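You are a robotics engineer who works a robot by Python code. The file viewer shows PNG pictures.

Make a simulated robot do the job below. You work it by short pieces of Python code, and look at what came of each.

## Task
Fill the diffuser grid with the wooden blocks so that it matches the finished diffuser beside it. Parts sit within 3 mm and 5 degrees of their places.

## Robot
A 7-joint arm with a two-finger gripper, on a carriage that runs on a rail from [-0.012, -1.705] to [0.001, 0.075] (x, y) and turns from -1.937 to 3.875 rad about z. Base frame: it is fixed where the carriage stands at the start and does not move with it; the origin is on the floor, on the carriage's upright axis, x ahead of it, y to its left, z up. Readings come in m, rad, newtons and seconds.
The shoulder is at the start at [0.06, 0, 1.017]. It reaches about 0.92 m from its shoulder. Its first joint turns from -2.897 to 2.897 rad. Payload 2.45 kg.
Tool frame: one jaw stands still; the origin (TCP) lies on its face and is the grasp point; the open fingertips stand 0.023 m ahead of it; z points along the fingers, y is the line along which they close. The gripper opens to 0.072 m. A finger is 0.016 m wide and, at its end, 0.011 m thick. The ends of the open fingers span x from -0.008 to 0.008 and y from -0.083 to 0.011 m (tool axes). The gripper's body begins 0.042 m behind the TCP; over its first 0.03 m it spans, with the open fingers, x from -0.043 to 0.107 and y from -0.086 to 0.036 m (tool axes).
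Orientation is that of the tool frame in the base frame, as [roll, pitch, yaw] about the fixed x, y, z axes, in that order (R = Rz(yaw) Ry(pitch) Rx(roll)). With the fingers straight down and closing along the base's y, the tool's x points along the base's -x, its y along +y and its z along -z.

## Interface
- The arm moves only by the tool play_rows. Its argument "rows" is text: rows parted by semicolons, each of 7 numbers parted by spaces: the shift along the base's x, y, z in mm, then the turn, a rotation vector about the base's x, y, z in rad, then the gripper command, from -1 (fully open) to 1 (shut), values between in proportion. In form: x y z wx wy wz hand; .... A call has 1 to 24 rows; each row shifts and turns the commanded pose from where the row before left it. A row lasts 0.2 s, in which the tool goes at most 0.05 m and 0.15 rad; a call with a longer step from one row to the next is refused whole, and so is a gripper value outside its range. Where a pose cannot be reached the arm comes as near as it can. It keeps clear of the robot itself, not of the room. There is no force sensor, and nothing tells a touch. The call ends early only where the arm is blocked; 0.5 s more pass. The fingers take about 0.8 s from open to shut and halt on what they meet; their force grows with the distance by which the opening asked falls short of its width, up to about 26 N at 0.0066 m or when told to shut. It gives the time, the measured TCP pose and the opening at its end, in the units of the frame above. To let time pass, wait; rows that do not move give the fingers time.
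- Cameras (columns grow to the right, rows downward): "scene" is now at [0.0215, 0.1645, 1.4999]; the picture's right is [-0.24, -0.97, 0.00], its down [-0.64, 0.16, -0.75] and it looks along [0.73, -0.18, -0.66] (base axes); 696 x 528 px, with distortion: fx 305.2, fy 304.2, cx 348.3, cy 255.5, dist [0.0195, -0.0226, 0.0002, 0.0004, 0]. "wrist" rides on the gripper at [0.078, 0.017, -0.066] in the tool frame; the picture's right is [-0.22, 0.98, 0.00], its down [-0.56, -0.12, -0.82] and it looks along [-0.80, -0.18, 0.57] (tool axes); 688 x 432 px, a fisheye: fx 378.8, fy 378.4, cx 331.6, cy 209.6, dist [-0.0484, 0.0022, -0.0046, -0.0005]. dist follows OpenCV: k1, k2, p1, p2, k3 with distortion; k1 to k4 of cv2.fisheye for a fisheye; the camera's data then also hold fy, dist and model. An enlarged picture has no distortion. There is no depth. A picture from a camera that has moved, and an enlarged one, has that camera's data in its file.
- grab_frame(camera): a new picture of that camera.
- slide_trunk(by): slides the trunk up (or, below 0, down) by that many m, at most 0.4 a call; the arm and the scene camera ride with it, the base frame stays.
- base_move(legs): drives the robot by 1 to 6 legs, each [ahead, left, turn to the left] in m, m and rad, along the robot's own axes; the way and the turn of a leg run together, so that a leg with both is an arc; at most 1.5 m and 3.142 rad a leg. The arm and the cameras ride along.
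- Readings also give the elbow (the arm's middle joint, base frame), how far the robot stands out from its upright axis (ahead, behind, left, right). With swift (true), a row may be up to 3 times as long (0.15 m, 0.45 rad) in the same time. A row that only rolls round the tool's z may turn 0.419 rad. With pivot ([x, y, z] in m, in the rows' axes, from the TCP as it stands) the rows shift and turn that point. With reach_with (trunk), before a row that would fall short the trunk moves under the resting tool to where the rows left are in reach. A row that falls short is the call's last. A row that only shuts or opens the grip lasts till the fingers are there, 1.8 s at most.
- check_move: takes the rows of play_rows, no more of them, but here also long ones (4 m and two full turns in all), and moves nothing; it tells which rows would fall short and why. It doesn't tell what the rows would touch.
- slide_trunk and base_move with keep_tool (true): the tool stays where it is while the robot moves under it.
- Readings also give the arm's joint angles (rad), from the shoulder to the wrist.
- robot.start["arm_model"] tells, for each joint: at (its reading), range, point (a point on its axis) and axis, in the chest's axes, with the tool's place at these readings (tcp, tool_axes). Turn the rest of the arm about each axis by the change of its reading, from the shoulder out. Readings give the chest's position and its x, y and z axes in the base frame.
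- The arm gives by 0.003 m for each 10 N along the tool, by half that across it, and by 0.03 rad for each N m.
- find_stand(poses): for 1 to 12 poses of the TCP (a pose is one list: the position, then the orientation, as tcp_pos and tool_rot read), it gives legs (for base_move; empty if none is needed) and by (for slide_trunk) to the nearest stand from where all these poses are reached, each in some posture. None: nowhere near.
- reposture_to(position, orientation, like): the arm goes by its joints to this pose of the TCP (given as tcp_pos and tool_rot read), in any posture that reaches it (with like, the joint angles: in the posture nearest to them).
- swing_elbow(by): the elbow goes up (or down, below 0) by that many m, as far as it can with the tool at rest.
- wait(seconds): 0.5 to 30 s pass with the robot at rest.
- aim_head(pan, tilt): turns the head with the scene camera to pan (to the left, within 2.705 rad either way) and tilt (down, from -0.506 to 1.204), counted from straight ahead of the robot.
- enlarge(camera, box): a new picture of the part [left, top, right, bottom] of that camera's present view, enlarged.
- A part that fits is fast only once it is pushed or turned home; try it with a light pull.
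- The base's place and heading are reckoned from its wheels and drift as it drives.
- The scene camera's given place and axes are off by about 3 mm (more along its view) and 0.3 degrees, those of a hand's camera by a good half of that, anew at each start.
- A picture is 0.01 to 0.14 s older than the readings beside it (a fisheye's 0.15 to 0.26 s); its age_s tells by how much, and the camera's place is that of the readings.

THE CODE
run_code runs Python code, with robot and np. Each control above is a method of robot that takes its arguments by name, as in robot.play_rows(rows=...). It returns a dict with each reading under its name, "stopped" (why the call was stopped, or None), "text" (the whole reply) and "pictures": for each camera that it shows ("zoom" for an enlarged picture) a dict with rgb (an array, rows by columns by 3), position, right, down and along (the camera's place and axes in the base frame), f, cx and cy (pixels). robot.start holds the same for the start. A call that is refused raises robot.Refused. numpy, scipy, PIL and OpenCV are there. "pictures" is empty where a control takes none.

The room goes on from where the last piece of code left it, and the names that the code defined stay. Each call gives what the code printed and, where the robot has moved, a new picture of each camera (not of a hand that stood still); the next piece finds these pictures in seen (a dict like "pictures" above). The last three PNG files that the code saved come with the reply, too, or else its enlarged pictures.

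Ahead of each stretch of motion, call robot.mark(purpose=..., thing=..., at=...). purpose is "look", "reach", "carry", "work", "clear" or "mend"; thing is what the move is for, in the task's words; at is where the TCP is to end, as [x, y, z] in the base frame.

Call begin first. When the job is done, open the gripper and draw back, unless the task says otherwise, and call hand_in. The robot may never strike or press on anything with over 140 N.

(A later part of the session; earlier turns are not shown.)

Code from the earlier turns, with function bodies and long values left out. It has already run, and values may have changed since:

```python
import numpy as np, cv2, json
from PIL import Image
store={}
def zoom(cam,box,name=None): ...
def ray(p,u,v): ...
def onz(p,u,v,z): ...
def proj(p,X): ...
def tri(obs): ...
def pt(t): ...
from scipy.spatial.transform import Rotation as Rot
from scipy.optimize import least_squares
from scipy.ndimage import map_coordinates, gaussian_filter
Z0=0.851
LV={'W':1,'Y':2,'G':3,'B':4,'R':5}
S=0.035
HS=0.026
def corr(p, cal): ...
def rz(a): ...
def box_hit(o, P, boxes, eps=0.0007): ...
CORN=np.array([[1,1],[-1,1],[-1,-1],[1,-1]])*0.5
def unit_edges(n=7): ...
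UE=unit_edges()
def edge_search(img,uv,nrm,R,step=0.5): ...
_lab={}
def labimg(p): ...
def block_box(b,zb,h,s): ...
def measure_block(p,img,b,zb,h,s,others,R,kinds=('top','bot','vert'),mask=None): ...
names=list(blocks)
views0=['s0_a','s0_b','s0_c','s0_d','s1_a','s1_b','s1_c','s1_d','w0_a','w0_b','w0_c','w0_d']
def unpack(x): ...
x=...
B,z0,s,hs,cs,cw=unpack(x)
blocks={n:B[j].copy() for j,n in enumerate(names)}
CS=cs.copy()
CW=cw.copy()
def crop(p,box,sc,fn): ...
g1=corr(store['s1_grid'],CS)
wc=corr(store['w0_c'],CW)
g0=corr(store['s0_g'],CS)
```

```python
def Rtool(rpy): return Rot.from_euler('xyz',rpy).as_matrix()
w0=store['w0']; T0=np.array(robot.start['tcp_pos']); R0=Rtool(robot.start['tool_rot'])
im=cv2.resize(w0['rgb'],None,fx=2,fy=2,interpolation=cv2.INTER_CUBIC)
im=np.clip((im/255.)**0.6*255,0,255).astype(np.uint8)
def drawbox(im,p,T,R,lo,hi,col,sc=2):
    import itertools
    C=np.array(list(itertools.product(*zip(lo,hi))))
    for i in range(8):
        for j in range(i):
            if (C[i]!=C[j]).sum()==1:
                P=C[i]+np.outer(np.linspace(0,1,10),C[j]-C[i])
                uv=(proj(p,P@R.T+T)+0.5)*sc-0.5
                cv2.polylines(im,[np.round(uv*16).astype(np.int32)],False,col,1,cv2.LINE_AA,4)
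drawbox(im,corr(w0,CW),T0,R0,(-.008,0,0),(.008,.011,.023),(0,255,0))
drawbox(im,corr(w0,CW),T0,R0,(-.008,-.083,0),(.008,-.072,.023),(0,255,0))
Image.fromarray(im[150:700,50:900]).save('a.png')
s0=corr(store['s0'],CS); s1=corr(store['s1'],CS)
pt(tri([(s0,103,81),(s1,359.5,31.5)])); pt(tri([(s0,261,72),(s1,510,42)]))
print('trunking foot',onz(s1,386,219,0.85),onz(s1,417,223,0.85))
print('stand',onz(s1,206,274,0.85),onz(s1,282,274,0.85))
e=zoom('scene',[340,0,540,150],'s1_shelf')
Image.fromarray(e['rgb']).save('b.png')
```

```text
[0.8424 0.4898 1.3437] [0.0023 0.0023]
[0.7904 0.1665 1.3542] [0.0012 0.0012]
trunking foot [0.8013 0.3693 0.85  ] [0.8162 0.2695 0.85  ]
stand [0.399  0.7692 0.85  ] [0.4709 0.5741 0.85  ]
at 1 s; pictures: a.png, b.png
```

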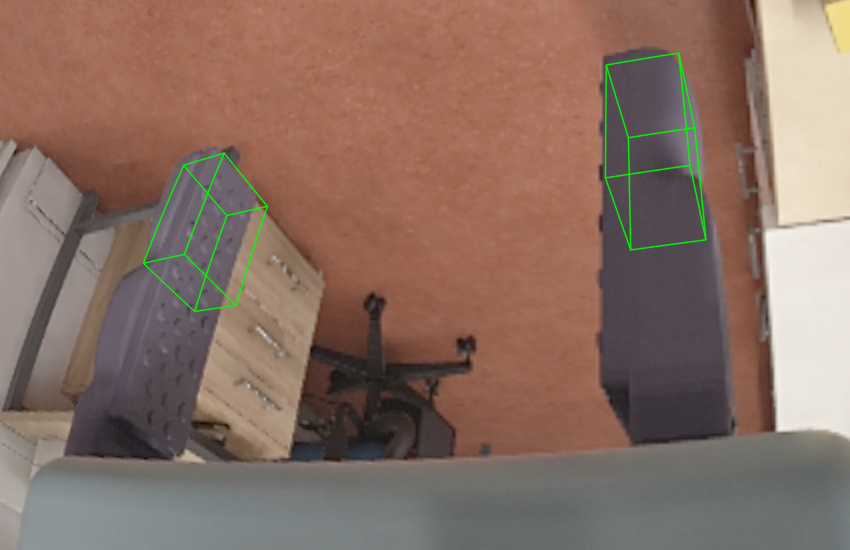

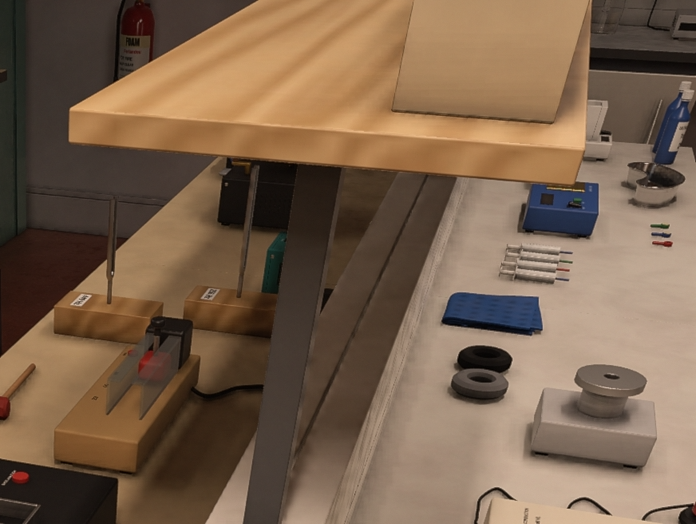

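```python
S=0.035; Z0=0.850; HT={'W':0.030,'Y':0.055,'G':0.080,'B':0.105,'R':0.130}
grid=dict(x=0.4705,y=0.359,yaw=np.radians(-0.4),p=0.041,zr=0.877,zf=0.864)
pattern=['WGYRY','YBRWG','RYWGB','GWBYR']
def cell(r,c):
    v=rz(grid['yaw'])@np.array([(r-1.5)*grid['p'],(2-c)*grid['p'],0]); return np.array([grid['x']+v[0],grid['y']+v[1]])
RD=np.diag([-1.,1,-1])
def Rpsi(psi): return rz(psi)@RD
def hand_boxes(g):
    return [((-.008,0,0),(.008,.011,.023)),((-.011,0,-.042),(.011,.018,0)),
            ((-.008,-g-.011,0),(.008,-g,.023)),((-.011,-g-.018,-.042),(.011,-g,0)),
            ((-.043,-.086,-.072),(.107,.036,-.042)),((-.053,-.094,-.16),(.115,.046,-.072))]
def rect(c,a,lo,hi):
    P=np.array([[lo[0],lo[1]],[hi[0],lo[1]],[hi[0],hi[1]],[lo[0],hi[1]]]); return P@rz(a)[:2,:2].T+np.array(c[:2])
def polydist(A,Bq):
    sep=-1e9
    for P,Q in((A,Bq),(Bq,A)):
        for i in range(2):
            e=P[i+1]-P[i]; n=np.array([e[1],-e[0]])/np.linalg.norm(e)
            a=P@n; b=Q@n; sep=max(sep,b.min()-a.max(),a.min()-b.max())
    if sep<=0: return sep
    best=1e9
    for P,Q in((A,Bq),(Bq,A)):
        E=np.roll(P,-1,0)-P
        D=Q[:,None,:]-P[None]; t=np.clip((D*E).sum(2)/(E*E).sum(1),0,1)
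        best=min(best,np.linalg.norm(D-t[...,None]*E,axis=2).min())
    return best
def clearance(T,psi,g,obst,held=None):
    bx=hand_boxes(g)
    if held is not None: bx=bx+[held]
    best=(1,None,None)
    for k,(lo,hi) in enumerate(bx):
        A=rect(T,psi,(-hi[0],lo[1]),(-lo[0],hi[1])); zb=T[2]-hi[2]; ca=A.mean(0); ra=np.linalg.norm(A[0]-ca)
        for n,(P,zt) in obst.items():
            dz=zb-zt
            if dz>best[0]: continue
            cb=P.mean(0)
            if np.linalg.norm(ca-cb)-ra-np.linalg.norm(P[0]-cb)>best[0]: continue
            d=polydist(A,P)
            dd=np.hypot(d,dz) if (d>0 and dz>0) else max(d,dz)
            if dd<best[0]: best=(dd,n,k)
    return best
def obstacles(ns):
    return {n:(rect(blocks[n],blocks[n][2],(-S/2,-S/2),(S/2,S/2)),Z0+HT[n[0]]) for n in ns}
DEP={'W':0.014,'Y':0.020,'G':0.020,'B':0.020,'R':0.020}
def grasp_T(b,psi,col,off=0.0,zb=None):
    zb=Z0 if zb is None else zb
    v=rz(psi)@np.array([0,S/2+off,0]); return np.array([b[0]+v[0],b[1]+v[1],zb+HT[col]-DEP[col]+0.023])
for n in sorted(names,key=lambda n:(LV[n[0]],n)):
    ob=obstacles([m for m in names if m!=n and LV[m[0]]>=LV[n[0]]]); out=[]
    for k in(-2,-1,0,1,2):
        psi=blocks[n][2]+k*np.pi/2
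        if abs(psi)>np.pi: continue
        c1=clearance(grasp_T(blocks[n],psi,n[0],0.004),psi,0.047,ob); c2=clearance(grasp_T(blocks[n],psi,n[0],0.0),psi,0.047,ob)
        cc=min(c1,c2,key=lambda t:t[0])
        out.append('%5.0f: %5.1f %s/%d'%(np.degrees(psi),cc[0]*1000,cc[1],cc[2] if cc[2] is not None else -1))
    print(n,' | '.join(out))
```

```text
W1   -99:   8.6 Y1/1 |    -9:   9.9 G1/4 |    81:   1.0 G1/4 |   171:  11.9 B1/5
W2  -149:   1.0 G1/4 |   -59:   1.0 G1/4 |    31:   1.0 G1/4 |   121: -10.2 R2/5
W3  -178:  21.1 W4/1 |   -88:  41.5 W4/3 |     2:  15.5 W4/3 |    92:  31.2 Y5/4
W4  -124:  26.0 Y5/4 |   -34:   6.7 Y5/3 |    56:  26.0 Y5/4 |   146:  11.2 Y5/1
Y1  -157:  -5.0 B1/4 |   -67:  23.6 G1/4 |    23:  20.0 G1/4 |   113:  -5.0 B2/4
Y2  -177:   0.6 R2/5 |   -87:  10.0 G2/1 |     3:  -0.1 Y3/2 |    93:   2.0 G2/3
Y3  -131:  -5.0 B3/4 |   -41:  -5.0 B3/4 |    49:  -5.0 B3/4 |   139:  -5.0 B3/4
Y4  -168:  -5.0 B3/4 |   -78:  -5.0 B3/4 |    12:  -5.0 B3/4 |   102:   6.8 B3/4
Y5  -158:  45.0 Y2/4 |   -68:  55.9 Y2/4 |    22:  39.8 G4/4 |   112:  20.0 G4/4
G1   -92:  11.3 R2/4 |    -2:  -5.0 R2/4 |    88:  -5.0 R2/4 |   178:  -3.2 R2/4
G2  -104:  -5.0 R2/4 |   -14:   5.8 G1/1 |    76:  -5.0 R2/4 |   166:  -5.0 R2/4
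G3  -149:  -5.0 R2/4 |   -59:   4.6 R3/4 |    31:  19.1 R3/4 |   121:  -5.0 R3/4
G4  -130:  22.0 B3/4 |   -40:  30.9 B3/4 |    50:  19.3 B3/3 |   140:  20.0 B3/4
B1  -156:  63.6 B2/1 |   -66:  74.7 B2/4 |    24:  55.7 B2/3 |   114:  45.0 B2/4
B2  -129:  23.8 R1/4 |   -39:  18.4 R1/3 |    51:  20.0 R1/4 |   141:  20.0 R1/4
B3  -158:  35.9 R3/4 |   -68:  81.8 R3/4 |    22:  95.9 R3/4 |   112:  71.2 R3/4
R1   -98:   5.0 R2/3 |    -8:  30.5 R3/3 |    82:   9.4 R2/1 |   172:  36.3 R3/1
R2  -105:  11.5 R1/1 |   -15:   3.1 R3/3 |    75:   8.2 R1/3 |   165:   8.2 R3/1
R3  -166:   0.8 R2/2 |   -76:  32.0 R2/1 |    14:   3.5 R2/1 |   104:  35.4 R2/3
R4  -155:  29.6 R3/3 |   -65:  45.0 R3/4 |    25:  37.5 R3/1 |   115:  56.3 R3/4
at 1 s; pictures: none, as the robot has not moved
```

```python
def Rpt(psi,tilt=0.0):
    # tilt>0 leans the hand toward its camera side, about the closing line
    return Rpsi(psi)@Rot.from_rotvec([0,-tilt,0]).as_matrix()
def hand_boxes(g):
    return [((-.008,0,0),(.008,.011,.023)),((-.010,0,-.042),(.010,.016,0)),
            ((-.008,-g-.011,0),(.008,-g,.023)),((-.010,-g-.016,-.042),(.010,-g,0)),
            ((-.043,-.086,-.072),(.107,.036,-.042)),((-.053,-.094,-.16),(.115,.046,-.072))]
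def sat(c1,R1,h1,C,Rs,H):
    n=len(C); A1=np.broadcast_to(R1.T,(n,3,3)); A2=Rs.transpose(0,2,1)
    cr=np.cross(A1[:,:,None,:],A2[:,None,:,:]).reshape(n,9,3)
    ax=np.concatenate([A1,A2,cr],1); L=np.linalg.norm(ax,axis=2); ok=L>1e-3; ax=ax/np.maximum(L,1e-9)[...,None]
    d=np.abs((ax*(C-c1)[:,None,:]).sum(2))-np.abs(ax@R1)@h1-(np.abs(ax@Rs)*H[:,None,:]).sum(2)
    return np.where(ok,d,-1).max(1)
class Obs:
    def __init__(s_,d):
        s_.n=list(d); s_.C=np.array([d[k][0] for k in s_.n]); s_.R=np.array([d[k][1] for k in s_.n]); s_.H=np.array([d[k][2] for k in s_.n])
placed={}   # (r,c) -> name
FIX={'trunking':(np.array([1.0,0.32,0.92]),np.eye(3),np.array([0.205,0.06,0.07])),
     'model':(np.array([0.53,0.72,0.96]),rz(0.35),np.array([0.12,0.125,0.11])),
     'meter':(np.array([1.0,0.0,0.89]),np.eye(3),np.array([0.12,0.15,0.04]))}
def world(on_table,in_grid,with_grid=True):
    d=dict(FIX)
    for n in on_table: d[n]=block_box(blocks[n],Z0,HT[n[0]],S)
    for (r,c_) in in_grid: d['cell%d%d'%(r,c_)]=block_box([*cell(r,c_),grid['yaw']],grid['zf'],HT[pattern[r][c_]],S)
    if with_grid: d['grid']=(np.array([grid['x'],grid['y'],(Z0+grid['zr'])/2]),rz(grid['yaw']),np.array([0.085,0.106,(grid['zr']-Z0)/2]))
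    return Obs(d)
def clear3(T,R,g,ob,held=None,hand=True):
    best=(1,None,None)
    bx=[(np.add(lo,hi)/2,np.eye(3),np.subtract(hi,lo)/2) for lo,hi in hand_boxes(g)] if hand else []
    if held is not None: bx.append(held)
    for k,(c_,Rl,h_) in enumerate(bx):
        d=sat(T+R@c_,R@Rl,h_,ob.C,ob.R,ob.H); i=d.argmin()
        if d[i]<best[0]: best=(d[i],ob.n[i],k)
    return best
DEP={'W':0.013,'Y':0.019,'G':0.019,'B':0.019,'R':0.019}
def grasp_pose(b,psi,tilt,col,dep,off=0.0,zb=None):
    zb=Z0 if zb is None else zb
    R=Rpt(psi,tilt)
    pad=np.array([b[0],b[1],0])+rz(psi)@np.array([0,S/2+off,0])   # middle of the pad's contact lies over the block's axis
    tipz=zb+HT[col]-dep+0.008*abs(np.sin(tilt))
    T=pad-R@np.array([0,0,0.023-dep/2]); T[2]=tipz-(R@np.array([0,0,0.023]))[2]
    return T,R
print(Rpt(0,0.2)@np.array([0,0,-1.]))
order=['W4','W3','W1','W2','Y5','Y1','Y2','Y3','Y4','G4','G1','G2','G3','B3','B1','B2','R1','R2','R3','R4']
for i,n in enumerate(order):
    ob=world(order[i+1:],[]); print(n)
    for tilt in (0,10,15,20):
        out=[]; bb=0
        for k in(-2,-1,0,1,2):
            psi=blocks[n][2]+k*np.pi/2
            if abs(psi)>np.radians(135): continue
            cc=min([clear3(*grasp_pose(blocks[n],psi,np.radians(tilt),n[0],DEP[n[0]],o),0.045,ob) for o in(0,0.004)],key=lambda t:t[0])
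            out.append('%5.0f: %5.1f %s/%d'%(np.degrees(psi),cc[0]*1000,cc[1],cc[2])); bb=max(bb,cc[0] if abs(psi)<1.0 else 0)
        print('   t',tilt,' | '.join(out))
        if bb>0.008: break
```

```text
[-0.1987  0.      0.9801]
W4
   t 0  -124:  27.0 Y5/4 |   -34:   9.8 Y5/3 |    56:  27.0 Y5/4
W3
   t 0   -88:  52.0 W2/4 |     2:  39.8 grid/1 |    92:  27.0 Y5/4
W1
   t 0   -99:  10.6 Y1/1 |    -9:   9.8 G1/4 |    81:   2.0 G1/4
W2
   t 0   -59:   2.0 G1/4 |    31:   2.0 G1/4 |   121: -10.2 R2/5
   t 10   -59:   6.5 G1/4 |    31:   4.0 G2/4 |   121: -30.1 R2/5
   t 15   -59:   9.3 G1/4 |    31:   5.5 G2/4 |   121: -40.4 R2/5
   t 20   -59:  12.3 G1/4 |    31:   4.0 Y2/4 |   121: -40.6 R2/5
Y5
   t 0   -68:  46.0 Y2/4 |    22:  34.4 G4/4 |   112:  21.0 G4/4
Y1
   t 0   -67:  21.0 G1/4 |    23:  21.0 G1/4 |   113:  -4.0 B2/4
Y2
   t 0   -87:  12.0 G2/1 |     3:   1.3 Y3/2 |    93:   6.0 G2/3
   t 10   -87:  12.0 G2/1 |     3:   1.2 Y3/2 |    93:   2.8 G3/4
   t 15   -87:  12.0 G2/1 |     3:   1.2 Y3/2 |    93:  -6.3 G3/4
   t 20   -87:  12.0 G2/1 |     3:   1.2 Y3/2 |    93: -16.3 B3/5
Y3
   t 0  -131:  -4.0 B3/4 |   -41:  -4.0 B3/4 |    49:  -4.0 B3/4
   t 10  -131: -19.0 R2/5 |   -41:   4.0 B3/4 |    49: -16.4 B3/4
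   t 15  -131: -29.9 R2/5 |   -41:   8.4 B3/4 |    49: -21.9 B3/4
Y4
   t 0   -78:  -4.0 B3/4 |    12:  -4.0 B3/4 |   102:   6.8 B3/4
   t 10   -78: -17.5 B3/4 |    12:  -7.7 B3/4 |   102:  17.1 B3/4
   t 15   -78: -23.6 B3/4 |    12:  -7.7 B3/4 |   102:  22.6 B3/4
   t 20   -78: -29.2 B3/4 |    12:  -7.7 B3/4 |   102:  28.4 B3/4
G4
   t 0  -130:  21.0 B3/4 |   -40:  23.6 B3/4 |    50:  21.0 B3/4
G1
   t 0   -92:  11.3 R2/4 |    -2:  -4.0 R2/4 |    88:  -4.0 R2/4
   t 10   -92:  21.6 R2/4 |    -2:   3.3 G2/3 |    88: -18.6 R2/4
   t 15   -92:  27.1 R2/4 |    -2:   2.7 G2/3 |    88: -25.3 R2/4
   t 20   -92:  31.8 G2/2 |    -2:   2.4 G2/3 |    88: -31.4 R2/4
G2
   t 0  -104:  -4.0 R2/4 |   -14:   7.9 R2/4 |    76:  -4.0 R2/4
   t 10  -104:  -5.5 R2/4 |   -14:  18.2 R2/4 |    76:  -4.4 R2/4
G3
   t 0   -59:   4.6 R3/4 |    31:  19.1 R3/4 |   121:  -4.0 R3/4
B3
   t 0   -68:  69.3 R3/5 |    22:  83.8 R3/5 |   112:  60.3 R3/5
B1
   t 0   -66:  41.0 trunking/5 |    24:  46.0 B2/4 |   114:  34.8 trunking/4
B2
   t 0  -129:  21.0 R1/4 |   -39:  21.0 R1/4 |    51:  21.0 R1/4
R1
   t 0   -98:   5.4 R2/3 |    -8:  30.9 R3/3 |    82:  10.0 R2/1
R2
   t 0  -105:  23.4 R3/1 |   -15:   4.6 R3/3 |    75:  23.4 R3/3
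   t 10  -105:  23.8 R3/0 |   -15:   8.4 R3/3 |    75:  21.4 R3/3
R3
   t 0   -76:  46.0 R4/4 |    14:  35.3 R4/3 |   104:  46.0 R4/4
R4
   t 0   -65: 109.2 meter/4 |    25: 111.5 meter/4 |   115:  96.0 meter/4
at 1 s; pictures: none, as the robot has not moved
```

```python
def sm(t): t=np.clip(t,0,1); return t*t*(3-2*t)
def hv(g): return float(np.clip(1-2*g/0.072,-1,1))
def bez(a,b,c_,n=25):
    t=np.linspace(0,1,n)[:,None]; return (1-t)**2*a+2*t*(1-t)*b+t*t*c_
def arch(A,B,zc,va,vb,rx=0.07):
    # straight up by va, rounded corner, cruise at zc, rounded corner, straight down by vb
    A=np.array(A,float);B=np.array(B,float); D=B[:2]-A[:2]; L=np.linalg.norm(D); u=np.r_[D/max(L,1e-9),0]
    r_=min(rx,L/2); za=max(zc,A[2]); zb=max(zc,B[2])
    A1=A+[0,0,min(va,za-A[2])]; A2=np.r_[A[:2],za]; B2=np.r_[B[:2],zb]; B1=B+[0,0,min(vb,zb-B[2])]
    w=(B2-A2)/max(L,1e-9)
    P=np.vstack([np.linspace(A,A1,10),bez(A1,A2,A2+w*r_),np.linspace(A2+w*r_,B2-w*r_,20),bez(B2-w*r_,B2,B1),np.linspace(B1,B,10)])
    f=((P-A)@u)/max(L,1e-9)
    return P,np.clip(f,0,1)
def densify(Q,step=0.002):
    out=[Q[0]]
    for a,b in zip(Q[:-1],Q[1:]):
        n=int(max(np.linalg.norm(b[:3]-a[:3])/step,np.linalg.norm(b[3:5]-a[3:5])/0.01,0))+1
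        if np.abs(b-a).max()<1e-9: continue
        out+=list(np.linspace(a,b,n+1)[1:])
    return np.array(out)
def timed(Q,v0=0.008,v1=0.004,vm=0.045,wm=0.135,a0=0.010,a1=0.006):
    # Q rows: x y z psi tilt gap -> way points 0.2 s apart with gentle start and end
    Q=densify(Q); dp=np.linalg.norm(np.diff(Q[:,:3],axis=0),axis=1); dr=np.linalg.norm(np.diff(Q[:,3:5],axis=0),axis=1)
    ds=np.maximum(dp,dr*vm/wm)+1e-9; s_=np.r_[0,np.cumsum(ds)]; m=(s_[1:]+s_[:-1])/2
    v=np.minimum(vm,np.minimum(np.sqrt(v0**2+2*a0*m),np.sqrt(v1**2+2*a1*(s_[-1]-m))))
    t=np.r_[0,np.cumsum(ds/v)]; N=max(1,int(np.ceil(t[-1]))); tt=np.linspace(0,t[-1],N+1)
    return np.stack([np.interp(tt,t,Q[:,k]) for k in range(Q.shape[1])],1)
def to_rows(Wp,shut=False):
    rows=[]
    for a,b in zip(Wp[:-1],Wp[1:]):
        w=Rot.from_matrix(Rpt(b[3],b[4])@Rpt(a[3],a[4]).T).as_rotvec(); d=(b[:3]-a[:3])*1000
        rows.append('%.2f %.2f %.2f %.5f %.5f %.5f %.3f'%(*d,*w,1.0 if shut else hv(b[5])))
    return rows
def path_clear(Wp,ob,held=None,g=None,hand=True,step=0.006,sel=None):
    Q=densify(Wp,step); best=(1,); 
    for i,q in enumerate(Q[::1]):
        if sel is not None and not sel(q): continue
        c_=clear3(q[:3],Rpt(q[3],q[4]),q[5] if g is None else g,ob,held,hand)
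        if c_[0]<best[0]: best=(*c_,np.round(q[:3],3))
    return best
def pose_err(r,q):
    R=Rtool(r['tool_rot']); return (np.array(r['tcp_pos'])-q[:3])*1000, Rot.from_matrix(R@Rpt(q[3],q[4]).T).as_rotvec()
last=robot.start
cmd=np.array([0.3781,-0.288,1.159,0,0,0.072])
def play(Wp,shut=False,show=True):
    global cmd,last
    rows=to_rows(Wp,shut); assert len(rows)<=24,len(rows)
    r=robot.play_rows(rows='; '.join(rows)); last=r; cmd=Wp[-1].copy()
    e=pose_err(r,cmd)
    if show: print('t %.1f rows %d tcp %s err mm %s rot %s gap %.4f stopped %s'%(r['time_s'],len(rows),np.array(r['tcp_pos']),np.round(e[0],1),np.round(e[1],4),r['finger_gap'],r['stopped']))
    return r
def near_psi(b,deg):
    k=np.round((np.radians(deg)-b[2])/(np.pi/2)); return b[2]+k*np.pi/2
GO=0.045; OFF=0.004
n='W4'; psi=near_psi(blocks[n],-34); T,R=grasp_pose(blocks[n],psi,0,'W',DEP['W'],OFF)
A=cmd[:3]; Bp=T+[0,0,0.05]
t=np.linspace(0,1,60)[:,None]
c1=A+[0,0.15,-0.02]; c2=Bp+[0,-0.0,0.11]
P=(1-t)**3*A+3*t*(1-t)**2*c1+3*t*t*(1-t)*c2+t**3*Bp
f=sm(t[:,0]/0.85)
Wp=timed(np.c_[P,psi*f,0*f,0.072+(GO-0.072)*f])
print(len(Wp),path_clear(Wp,world(names,[])))
print(robot.check_move(rows='; '.join(to_rows(Wp)))['text'])
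```

```text
17 (np.float64(0.016312998299651466), 'Y5', 2, array([0.392, 0.117, 0.943]))
every row is in reach
at 1 s; pictures: scene, wrist
```

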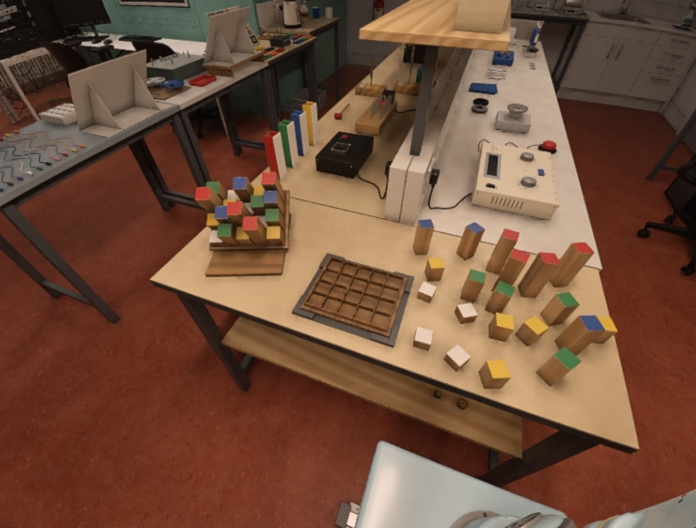

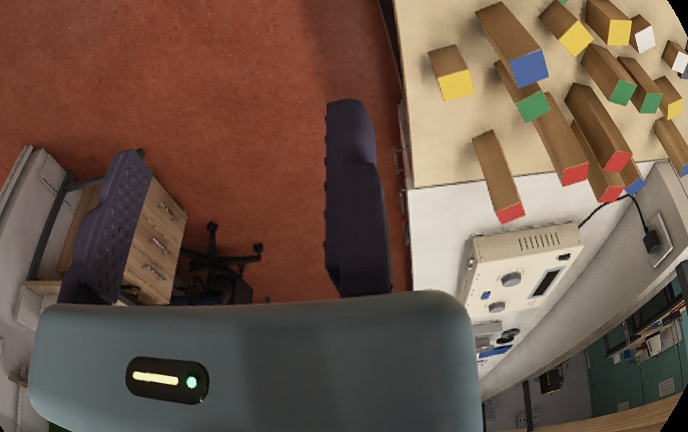

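```python
robot.mark(purpose='reach',thing='white block',at=[float(v) for v in T])
r=play(Wp); print(r['text'])
```

```text
t 4.9 rows 16 tcp [0.392  0.1171 0.9389] err mm [ 0.3  0.3 -1.1] rot [-0.0027  0.0006 -0.0007] gap 0.0451 stopped None
time_s: 4.9
tcp_pos: [0.392, 0.1171, 0.9389]
tool_rot: [-3.139, 0.001, 2.544]
finger_gap: 0.0451
joint angles: [0.065, 0.36, 0.48, 2.33, -0.49, 0.6, 1.129]
elbow: [0.2368, 0.0057, 1.385]
joints allow a turn about the tool's z of: [4.712, -4.712]
trunk travel left (down, up): [-0.5, 0.09]
robot x, y, heading: [-0.0019, -0.0028, 0.004]
stands out: [0.453, 0.228, 0.285, 1.916]
chest position: [0.0002, -0.0002, 1.0157]
chest axes: [[1.0, 0.0, -0.0001], [0.0, 1.0, 0.0], [0.0001, 0.0, 1.0]]
head pan, tilt: [0.351, 0.801]
at 5 s; pictures: scene, wrist
```

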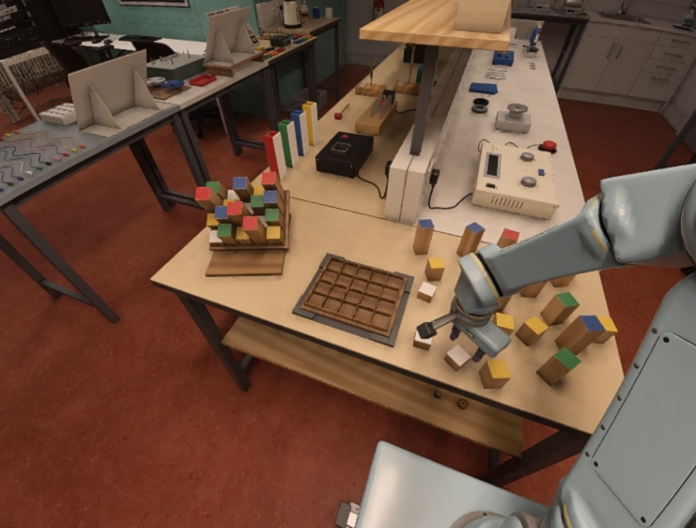

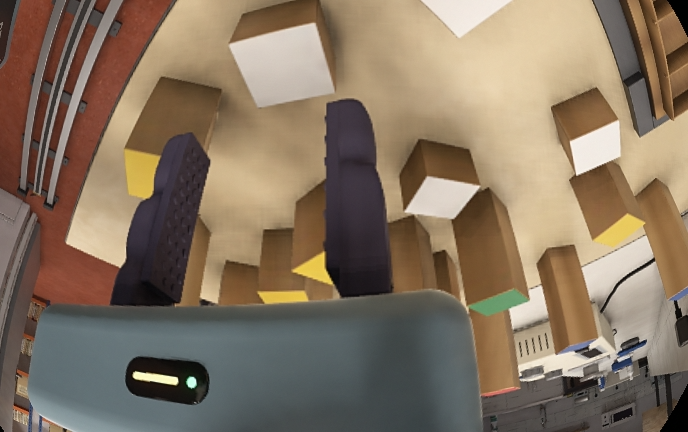

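```python
Tm=np.array(last['tcp_pos']); Rm=Rtool(last['tool_rot'])
e=zoom('scene',[405,265,535,375],'s2_hand')
im=np.ascontiguousarray(e['rgb'].copy())
for lo,hi in hand_boxes(0.045)[:5]: drawbox(im,corr(e,CS),Tm,Rm,lo,hi,(0,255,0),1)
Image.fromarray(im).save('a.png')
store['w1']=seen['wrist']
zoom('wrist',[200,0,380,130],'w1_a'); zoom('wrist',[380,100,560,330],'w1_b'); zoom('wrist',[520,0,688,200],'w1_c'); zoom('wrist',[100,40,260,220],'w1_d');zoom('wrist',[380,0,540,80],'w1_e')
def overlay(p,cal,ns,fn=None,gridon=True):
    q=corr(p,cal); im=np.ascontiguousarray(p['rgb'].copy())
    for n in ns:
        c_,R_,h_=block_box(blocks[n],Z0,HT[n[0]],S)
        if ((c_-q['position'])@q['along'])>0.05: drawbox(im,q,c_,R_,-h_,h_,(0,255,255),1)
    if gridon:
        Rg=rz(grid['yaw']); cg=np.array([grid['x'],grid['y'],grid['zr']]); pp=grid['p']
        Ls=[((-2*pp,k*pp,0),(2*pp,k*pp,0)) for k in np.arange(-2.5,3)]+[((k*pp,-2.5*pp,0),(k*pp,2.5*pp,0)) for k in range(-2,3)]
        for a,b in Ls:
            P=np.linspace(a,b,40)@Rg.T+cg; P=P[(P-q['position'])@q['along']>0.02]
            if len(P)>1: cv2.polylines(im,[np.round(np.clip(proj(q,P),-5000,5000)*16).astype(np.int32)],False,(0,255,0),1,cv2.LINE_AA,4)
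    if fn: Image.fromarray(im).save(fn)
    return im
overlay(store['w1_a'],CW,['W4'],'b.png'); _=overlay(store['w1_c'],CW,['W1','W3','Y1'],'c.png')
```

```text
at 5 s; pictures: a.png, b.png, c.png
```

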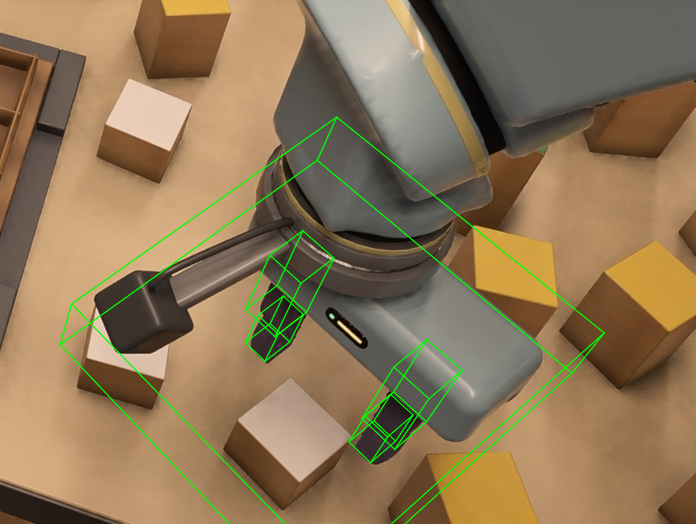

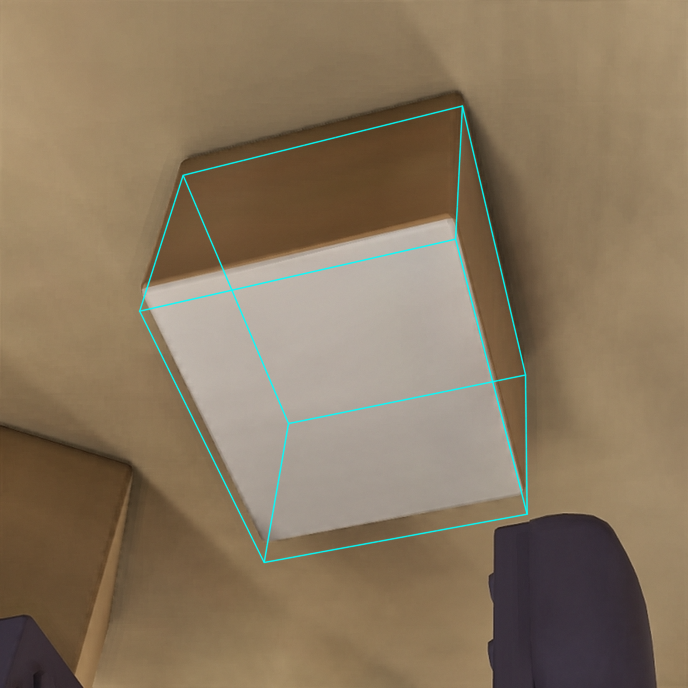

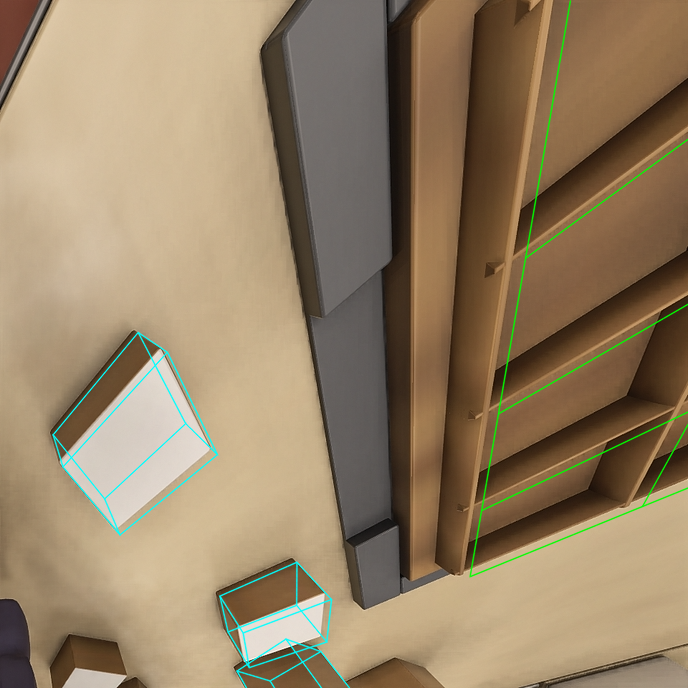

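```python
from scipy.ndimage import gaussian_filter1d
stations={'s0':dict(views=['s0_a','s0_b','s0_c','s0_d','s0_f','s0_g','s0_h'],table=list(names),cells=[],cam='s'),
          's1':dict(views=['s1_a','s1_b','s1_c','s1_d','s1_grid'],table=list(names),cells=[],cam='s'),
          'w0':dict(views=['w0_a','w0_b','w0_c','w0_d'],table=list(names),cells=[],cam='w',T=T0,R=R0,g=0.072),
          'w1':dict(views=['w1_a','w1_b','w1_c','w1_d','w1_e'],table=list(names),cells=[],cam='w',T=Tm,R=Rm,g=0.045)}
grid['t']=0.004
PAR=dict(z0=0.8502,s=0.0352,dh=-0.0003,cs=CS.copy(),cw=CW.copy(),st={k:np.zeros(6) for k in stations})
def hand_occl(st):
    if st['cam']!='w': return []
    g=st['g']; bx=[((-.010,-.001,-.045),(.010,.014,.025)),((-.010,-g-.015,-.045),(.010,-g+.001,.025)),((-.025,-.088,-.1),(.025,.036,-.040))]
    if st.get('held'): bx.append(((-.021,-.038,0.0),(.021,.002,0.015+HT[st['held']])))
    return [(st['T']+st['R']@(np.add(lo,hi)/2),st['R'],np.subtract(hi,lo)/2) for lo,hi in bx]
def ridge_search(img,uv,nr,R,w):
    ts=np.arange(-R-8,R+8.01,0.5); tang=np.stack([-nr[:,1],nr[:,0]],1); prof=0
    for o in(-3,-1.5,0,1.5,3):
        q=uv[:,None,:]+ts[None,:,None]*nr[:,None,:]+o*tang[:,None,:]
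        prof=prof+map_coordinates(img[:,:,0],[q[...,1],q[...,0]],order=1,mode='nearest')/5
    k=int(np.clip(round(2*w),3,14)); pr=gaussian_filter1d(prof,max(k/4,0.5),axis=1)
    c_=pr[:,16:-16]; l=pr[:,16-k:len(ts)-16-k]; r_=pr[:,16+k:len(ts)-16+k]
    g=np.minimum(c_-l,c_-r_); tg=ts[16:-16]; i=np.argmax(g*np.exp(-0.5*(tg/(1.5*R))**2),1)
    return tg[i],g[np.arange(len(uv)),i]
def grid_pts(G,a):
    # a: lattice u, v, wall side du, dv, level(1 ridge, 0 floor)
    L=np.stack([a[:,0]*G[3]+a[:,2]*G[6]/2,a[:,1]*G[3]+a[:,3]*G[6]/2,0*a[:,0]],1)@rz(G[2]).T
    return L+np.stack([G[0]+0*a[:,0],G[1]+0*a[:,0],np.where(a[:,4]>0.5,G[4],G[5])],1)
def gvec(): return np.array([grid[k] for k in('x','y','yaw','p','zr','zf','t')])
GA=[];GD=[]
for fr in(0.25,0.42,0.58,0.75):
    for u in range(-2,3):
        for v in np.arange(-2.5,2):
            GA.append((u,v+fr,0,0,1));GD.append((0,1))
            if u>-2: GA.append((u,v+fr,-1,0,0));GD.append((0,1))
            if u<2: GA.append((u,v+fr,1,0,0));GD.append((0,1))
    for v in np.arange(-2.5,3):
        for u in range(-2,2):
            GA.append((u+fr,v,0,0,1));GD.append((1,0))
            if v>-2.5: GA.append((u+fr,v,0,-1,0));GD.append((1,0))
            if v<2.5: GA.append((u+fr,v,0,1,0));GD.append((1,0))
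GA=np.array(GA,float);GD=np.array(GD,float)
def wall_boxes():
    G=gvec(); Rg=rz(G[2]); c0=np.array([G[0],G[1],(G[4]+G[5])/2]); h=(G[4]-G[5])/2
    return [(c0+Rg@[u*G[3],0,0],Rg,np.array([0.001,2.5*G[3],h])) for u in range(-2,3)]+[(c0+Rg@[0,v*G[3],0],Rg,np.array([2*G[3],0.001,h])) for v in np.arange(-2.5,3)]
def measure_grid(p,img,occ,tol):
    G=gvec(); P=grid_pts(G,GA); o=p['position']; H,W=img.shape[:2]
    dep=(P-o)@p['along']; ok=dep>0.03
    P=P[ok];A=GA[ok];D=np.c_[GD[ok],np.zeros(ok.sum())]@rz(G[2]).T; dep=dep[ok]
    if not len(P): return np.zeros((0,10))
    uv=proj(p,P); t=proj(p,P+0.001*D)-uv; t/=np.linalg.norm(t,axis=1)[:,None]; nr=np.stack([t[:,1],-t[:,0]],1)
    ok=(uv[:,0]>10)&(uv[:,0]<W-11)&(uv[:,1]>10)&(uv[:,1]<H-11)&~box_hit(o,P,occ,-0.002)
    fl=A[:,4]<0.5; nw=np.c_[A[:,2:4],np.zeros(len(A))]@rz(G[2]).T; vd=(o-P)/np.linalg.norm(o-P,axis=1)[:,None]
    ok&=~fl|(((vd*nw).sum(1)>0.25)&~box_hit(o,P+nw*0.003,wall_boxes(),0))
    if ok.sum()<3: return np.zeros((0,10))
    sc=p['f']/np.median(dep[ok]); R=max(3,tol*sc); out=[]
    m=ok&~fl
    if m.any():
        d,s_=ridge_search(img,uv[m],nr[m],R,0.0011*sc); k=s_>1.5
        out.append(np.c_[A[m],uv[m]+d[:,None]*nr[m],nr[m],dep[m]/p['f']][k])
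    m=ok&fl
    if m.any():
        d,s_=edge_search(img,uv[m],nr[m],R); k=s_>2.5
        out.append(np.c_[A[m],uv[m]+d[:,None]*nr[m],nr[m],dep[m]/p['f']][k])
    return np.vstack(out)
def stcam(vn,sn,cs,cw,d):
    p=corr(store[vn],cs if stations[sn]['cam']=='s' else cw)
    R=Rot.from_rotvec(d[3:]).as_matrix(); piv=stations[sn].get('T',p['position'])
    p['position']=piv+R@(p['position']-piv)+d[:3]
    for k in('right','down','along'): p[k]=R@p[k]
    return p
OBS={}
def measure_station(sn,tol):
    st=stations[sn]; out=[]
    for vn in st['views']:
        p=stcam(vn,sn,PAR['cs'],PAR['cw'],PAR['st'][sn]); img=labimg(store[vn]); rows=[]
        bx={m:block_box(blocks[m],PAR['z0'],HT[m[0]],S) for m in st['table']}
        ex=hand_occl(st)+[block_box([*cell(r_,c_),grid['yaw']],grid['zf'],HT[pattern[r_][c_]],S+0.002) for r_,c_ in st['cells']]
        for n in st['table']:
            if n in st.get('skip',()): continue
            dep=(bx[n][0]-p['position'])@p['along']
            if dep<0.04: continue
            R=max(3,tol*p['f']/dep)
            for U,uv,nr,kind in measure_block(p,img,blocks[n],PAR['z0'],HT[n[0]]+PAR['dh'],PAR['s'],[b for m,b in bx.items() if m!=n]+ex,R):
                rows.append((names.index(n),HT[n[0]],*U,*uv,*nr,(1 if kind=='top' else 0.6)*dep/p['f']))
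        out.append((vn,np.array(rows).reshape(-1,10),measure_grid(p,img,list(bx.values())+ex,tol)))
    OBS[sn]=out
def bundle(verbose=True):
    sns=list(OBS); x0=np.r_[np.concatenate([blocks[n] for n in names]),PAR['z0'],PAR['s'],PAR['dh'],gvec(),PAR['cs'],PAR['cw'],np.concatenate([PAR['st'][k] for k in sns])]
    def st_res(x,i):
        sn=sns[i]; B=x[:60].reshape(20,3); z0,s,dh=x[60:63]; G=x[63:70]; d=x[82+6*i:88+6*i]; out=[]
        wt=1/0.0004 if stations[sn]['cam']=='s' else 1/0.0003
        for vn,a,gq in OBS[sn]:
            p=stcam(vn,sn,x[70:76],x[76:82],d)
            if len(a):
                j=a[:,0].astype(int); ca,sa=np.cos(B[j,2]),np.sin(B[j,2])
                P=np.stack([B[j,0]+s*(ca*a[:,2]-sa*a[:,3]),B[j,1]+s*(sa*a[:,2]+ca*a[:,3]),z0+(a[:,1]+dh)*a[:,4]],1)
                out.append(((proj(p,P)-a[:,5:7])*a[:,7:9]).sum(1)*a[:,9]*wt)
            if len(gq): out.append(((proj(p,grid_pts(G,gq))-gq[:,5:7])*gq[:,7:9]).sum(1)*gq[:,9]*wt)
        return np.concatenate(out) if out else np.zeros(0)
    sig=np.r_[np.full(70,1.0),[.003,.003,.005],[.005]*3,[.0017]*3,[.003]*3,np.tile([.0004]*3+[.001]*3,len(sns))]; mu=np.r_[x0[:70],np.zeros(len(x0)-70)]
    x=x0.copy(); PW=3.0
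    for it in range(5):
        H=np.diag((PW/sig)**2); g=(PW/sig)**2*(x-mu); meds=[]
        for i in range(len(sns)):
            r0=st_res(x,i)
            if not len(r0): meds.append(0); continue
            js=sorted({int(j) for _,a,_ in OBS[sns[i]] for j in a[:,0]})
            idx=[3*j+k for j in js for k in range(3)]+list(range(60,70))+(list(range(70,76)) if stations[sns[i]]['cam']=='s' else list(range(76,82)))+list(range(82+6*i,88+6*i))
            J=np.zeros((len(r0),len(idx)))
            for k,ix in enumerate(idx):
                xx=x.copy(); xx[ix]+=1e-5; J[:,k]=(st_res(xx,i)-r0)/1e-5
            w=1/(1+(r0/1.0)**2) if it>0 else 1/np.sqrt(1+r0**2)
            H[np.ix_(idx,idx)]+=J.T@(J*w[:,None]); g[idx]+=J.T@(w*r0); meds.append((sns[i],len(r0),round(float(np.median(np.abs(r0))),2)))
        x-=np.linalg.solve(H,g)
    for j,n in enumerate(names): blocks[n]=x[3*j:3*j+3].copy()
    PAR['z0'],PAR['s'],PAR['dh']=x[60:63]
    for k,v in zip(('x','y','yaw','p','zr','zf','t'),x[63:70]): grid[k]=float(v)
    PAR['cs']=x[70:76].copy(); PAR['cw']=x[76:82].copy()
    for i,k in enumerate(sns): PAR['st'][k]=x[82+6*i:88+6*i].copy()
    if verbose:
        print(meds); print('z0 s dh',x[60:63],'grid',x[63:70]); print('cs',x[70:76]*1000,'cw',x[76:82]*1000)
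        print('st',{k:np.round(PAR['st'][k]*1000,1).tolist() for k in sns[-4:]})
old={n:b.copy() for n,b in blocks.items()}
for tol in(0.004,0.002,0.0012):
    for sn in stations: measure_station(sn,tol if sn=='w1' else min(tol,0.002))
    bundle()
for n in names: print(n,blocks[n][:2],round(np.degrees(blocks[n][2]),1),np.round((blocks[n]-old[n])[:2]*1000,1))
def show(vn,sn,fn,ns=None):
    global Z0
    Z0=PAR['z0']; q=stcam(vn,sn,PAR['cs'],PAR['cw'],PAR['st'][sn]); return overlay(q,np.zeros(6),stations[sn]['table'] if ns is None else ns,fn)
show('w1_a','w1','a.png',['W4']); show('w1_c','w1','b.png'); _=show('s1_grid','s1','c.png')
```

```text
[('s0', 2350, 0.21), ('s1', 1734, 0.21), ('w0', 2366, 0.38), ('w1', 414, 0.31)]
z0 s dh [ 0.8481  0.0355 -0.0003] grid [ 0.4712  0.3598 -0.0077  0.0411  0.8747  0.8631  0.0043]
cs [-1.0029  1.7302  6.9655 -0.9772 -0.5646 -2.9639] cw [-0.8339  0.3811 -1.311   1.5319  1.3633  2.3256]
st {'s0': [-0.1, -0.2, 0.1, -0.3, 0.0, -0.1], 's1': [-0.0, 0.2, -0.2, 0.2, 0.1, 0.2], 'w0': [-0.0, -0.3, -1.3, -0.7, 0.6, 0.1], 'w1': [0.1, 0.3, 1.4, 0.6, -1.0, -0.1]}
[('s0', 2368, 0.21), ('s1', 1733, 0.22), ('w0', 2370, 0.38), ('w1', 453, 0.26)]
z0 s dh [ 0.8481  0.0355 -0.0003] grid [ 0.4712  0.3598 -0.0077  0.0411  0.8748  0.8631  0.0043]
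cs [-0.9845  1.7233  6.9477 -1.0043 -0.5752 -2.9886] cw [-0.8542  0.3716 -1.3253  1.4212  1.3661  2.3096]
st {'s0': [-0.1, -0.2, 0.1, -0.3, 0.0, -0.1], 's1': [-0.0, 0.2, -0.2, 0.2, 0.1, 0.2], 'w0': [-0.0, -0.3, -1.3, -0.7, 0.7, 0.1], 'w1': [0.1, 0.3, 1.4, 0.5, -1.0, -0.1]}
[('s0', 2373, 0.2), ('s1', 1750, 0.19), ('w0', 2373, 0.37), ('w1', 454, 0.25)]
z0 s dh [ 0.8481  0.0355 -0.0003] grid [ 0.4712  0.3597 -0.0078  0.0411  0.8748  0.8631  0.0042]
cs [-1.0066  1.7378  6.952  -0.9951 -0.5394 -2.9912] cw [-0.8686  0.364  -1.3387  1.3976  1.331   2.2853]
st {'s0': [-0.1, -0.2, 0.1, -0.3, 0.0, -0.1], 's1': [-0.0, 0.2, -0.2, 0.2, 0.2, 0.2], 'w0': [-0.0, -0.3, -1.3, -0.7, 0.7, 0.1], 'w1': [0.1, 0.3, 1.4, 0.5, -1.0, -0.1]}
B1 [0.6916 0.2369] 24.4 [-0.6  0.2]
B2 [0.7202 0.111 ] -38.8 [-0.3  0.1]
R1 [0.6911 0.0319] -8.1 [-0.2 -0. ]
R2 [0.6204 0.0116] -15.2 [-0.3 -0.1]
R3 [ 0.6354 -0.0518] 13.7 [-0.1 -0.2]
R4 [ 0.7006 -0.1293] 25.2 [ 0.  -0.4]
G1 [0.5702 0.0886] -1.8 [-0.6  0. ]
G2 [0.5528 0.0256] -14.3 [-0.5 -0.1]
G3 [ 0.5689 -0.1047] 30.8 [-0.3 -0.3]
G4 [ 0.415  -0.0877] -39.9 [-0.7 -0.3]
B3 [ 0.4978 -0.13  ] 21.6 [-0.3 -0.3]
Y1 [0.6045 0.1856] 23.2 [-0.7  0. ]
Y2 [0.4816 0.0169] 3.4 [-0.7 -0.1]
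Y3 [ 0.4943 -0.047 ] -41.3 [-0.6 -0.2]
Y4 [ 0.5504 -0.1905] 12.4 [-0.4 -0.6]
Y5 [0.3618 0.0276] 21.7 [-0.8 -0.1]
W1 [0.5321 0.1908] -9.7 [-0.8  0. ]
W2 [0.5016 0.0919] 30.8 [-0.7 -0.1]
W3 [0.3991 0.1758] 2.0 [-0.9  0.1]
W4 [0.3788 0.0991] -34.2 [-0.8  0.1]
at 5 s; pictures: a.png, b.png, c.png
```

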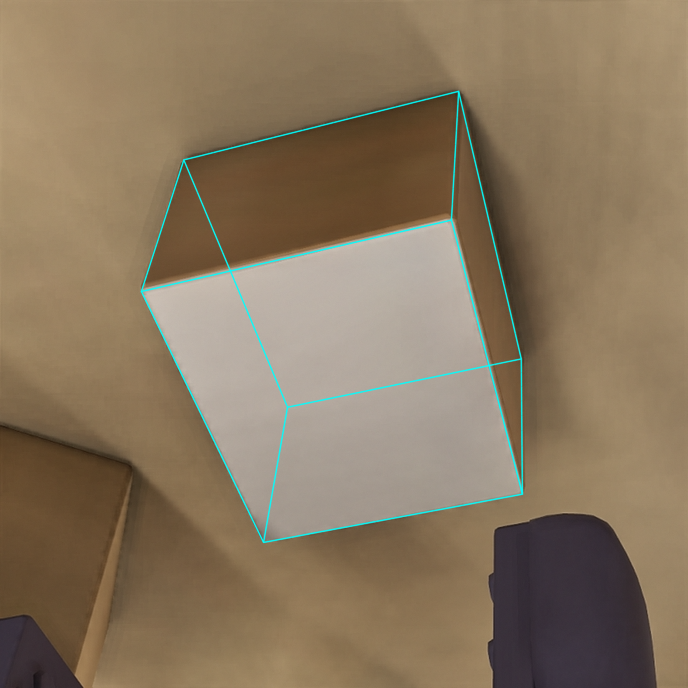

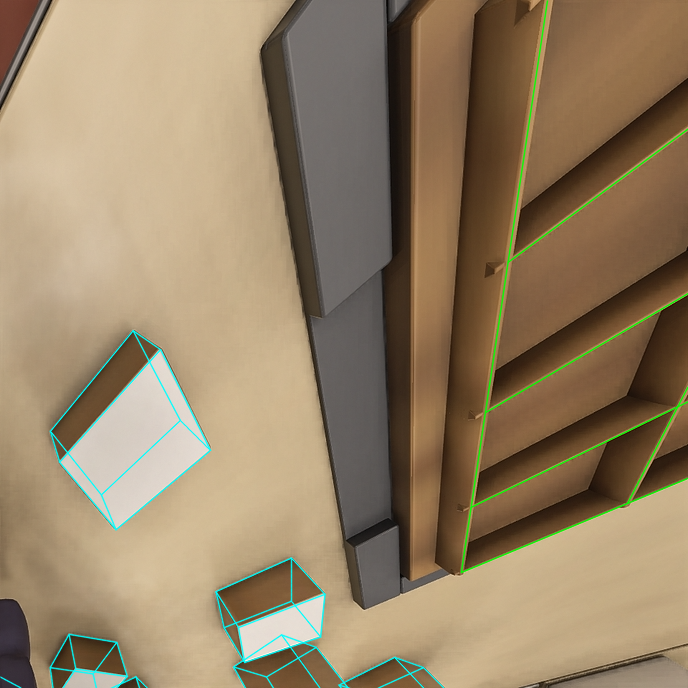

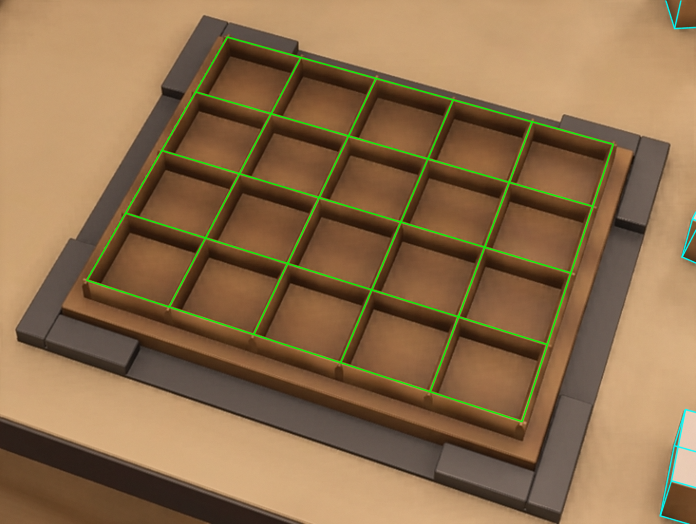

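```python
for vn,sn in(('w0','w0'),('w1','w1')):
    st=stations[sn]; p=store[vn]; Rc=np.stack([p['right'],p['down'],p['along']],1)
    print(st['R'].T@(p['position']-st['T']), (st['R'].T@Rc).ravel())
print(store['w1']['position'],store['w1_a']['position'],store['s2_hand']['position'],store['s1']['position'])
e=zoom('wrist',[290,80,420,300],'w1_f')
q=corr(e,PAR['cw']); im=np.ascontiguousarray(np.clip((e['rgb']/255.)**0.6*255,0,255).astype(np.uint8))
drawbox(im,q,Tm,Rm,(-.008,0,0),(.008,.011,.023),(0,255,0),1); Image.fromarray(im).save('a.png')
e=zoom('wrist',[100,110,240,310],'w1_g')
q=corr(e,PAR['cw']); im=np.ascontiguousarray(np.clip((e['rgb']/255.)**0.6*255,0,255).astype(np.uint8))
drawbox(im,q,Tm,Rm,(-.008,-.056,0),(.008,-.045,.023),(0,255,0),1); Image.fromarray(im).save('b.png')
```

```text
[ 0.0782  0.0174 -0.0651] [-0.2193 -0.5589 -0.7997  0.9757 -0.1251 -0.1801  0.0005 -0.8197  0.5729]
[ 0.0783  0.0154 -0.0657] [-0.2181 -0.5604 -0.799   0.9759 -0.1237 -0.1796  0.0018 -0.8189  0.5739]
[0.336  0.1741 1.0045] [0.336  0.1741 1.0045] [0.0159 0.2123 1.4936] [0.0157 0.2123 1.4938]
at 5 s; pictures: a.png, b.png
```

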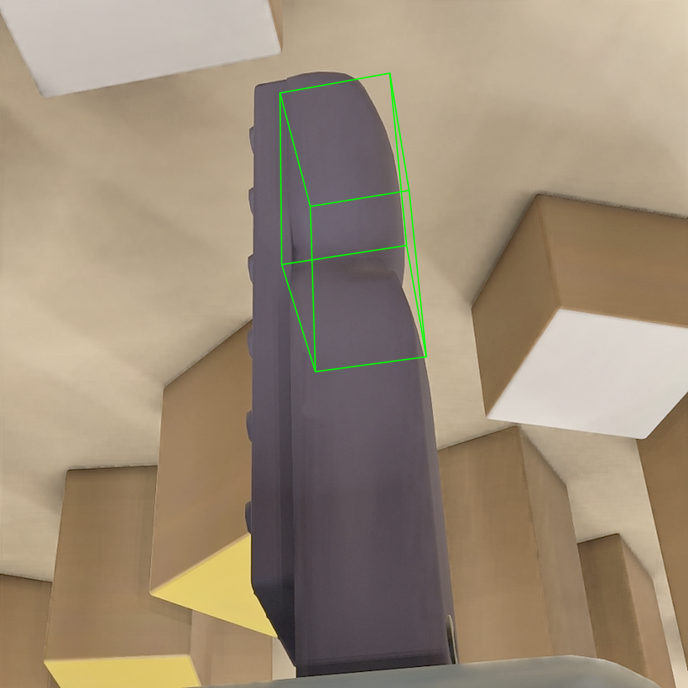

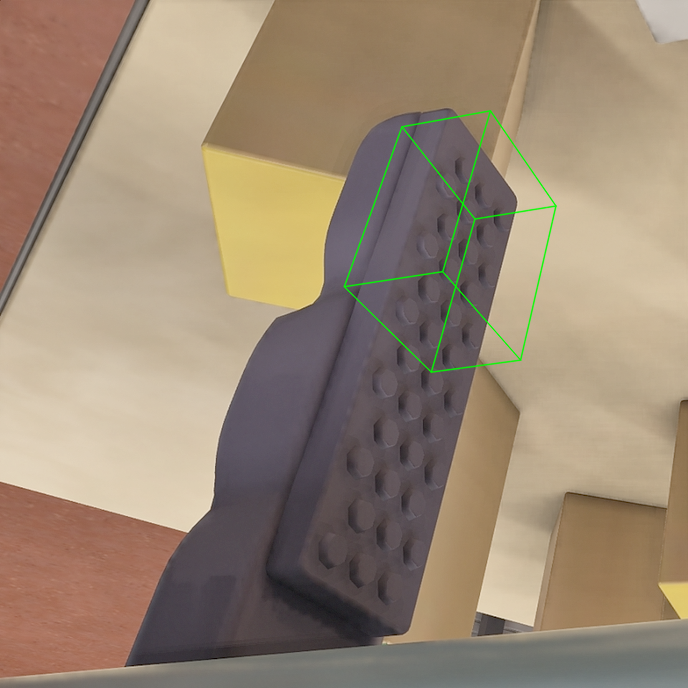

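```python
def camR(p):
    R=np.stack([p['right'],p['down'],p['along']],1).astype(float); U,_,Vt=np.linalg.svd(R); return U@Vt
RM0=Rot.from_matrix([R0.T@camR(store['w0']),Rm.T@camR(store['w1'])]).mean().as_matrix()
def toolcam(p,base,pos,Rmount):
    # camera of picture p in the tool frame
    Rz_=Rmount@camR(base).T@camR(p); q=dict(p); q['position']=np.array(pos,float); q['right'],q['down'],q['along']=Rz_.T; return q
for cwrot in (np.zeros(3),PAR['cw'][3:]):
    RMc=RM0@Rot.from_rotvec(cwrot).as_matrix()
    q=toolcam(store['w1_f'],store['w1'],[0,0,0],RMc)
    for uv in[(255,95),(253,300),(252,480),(251,580),(249,140),(247,428)]:
        d=ray(q,*uv); print(uv,np.round(d/-d[0]*86,2))
    q=toolcam(store['w1_g'],store['w1'],[0,0,0],RMc)
    for uv,dx in[((452,108),70),((518,200),86),((308,596),70),((405,634),86)]:
        d=ray(q,*uv); print(uv,np.round(d/-d[0]*dx,2))
```

```text
(255, 95) [-86.   -21.11 108.19]
(253, 300) [-86.   -21.05  75.79]
(252, 480) [-86.   -20.93  53.91]
(251, 580) [-86.   -20.92  43.69]
(249, 140) [-86.   -21.76 100.38]
(247, 428) [-86.   -21.49  59.8 ]
(452, 108) [-70.   -63.77  89.23]
(518, 200) [-86.   -64.41  89.97]
(308, 596) [-70.   -62.26  32.45]
(405, 634) [-86.   -64.49  35.11]
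(255, 95) [-86.   -20.84 108.43]
(253, 300) [-86.   -20.86  75.97]
(252, 480) [-86.   -20.81  54.07]
(251, 580) [-86.   -20.82  43.84]
(249, 140) [-86.   -21.51 100.61]
(247, 428) [-86.   -21.35  59.97]
(452, 108) [-70.   -63.61  89.58]
(518, 200) [-86.   -64.23  90.31]
(308, 596) [-70.   -62.21  32.71]
(405, 634) [-86.   -64.44  35.38]
at 5 s; pictures: none, as the robot has not moved
```

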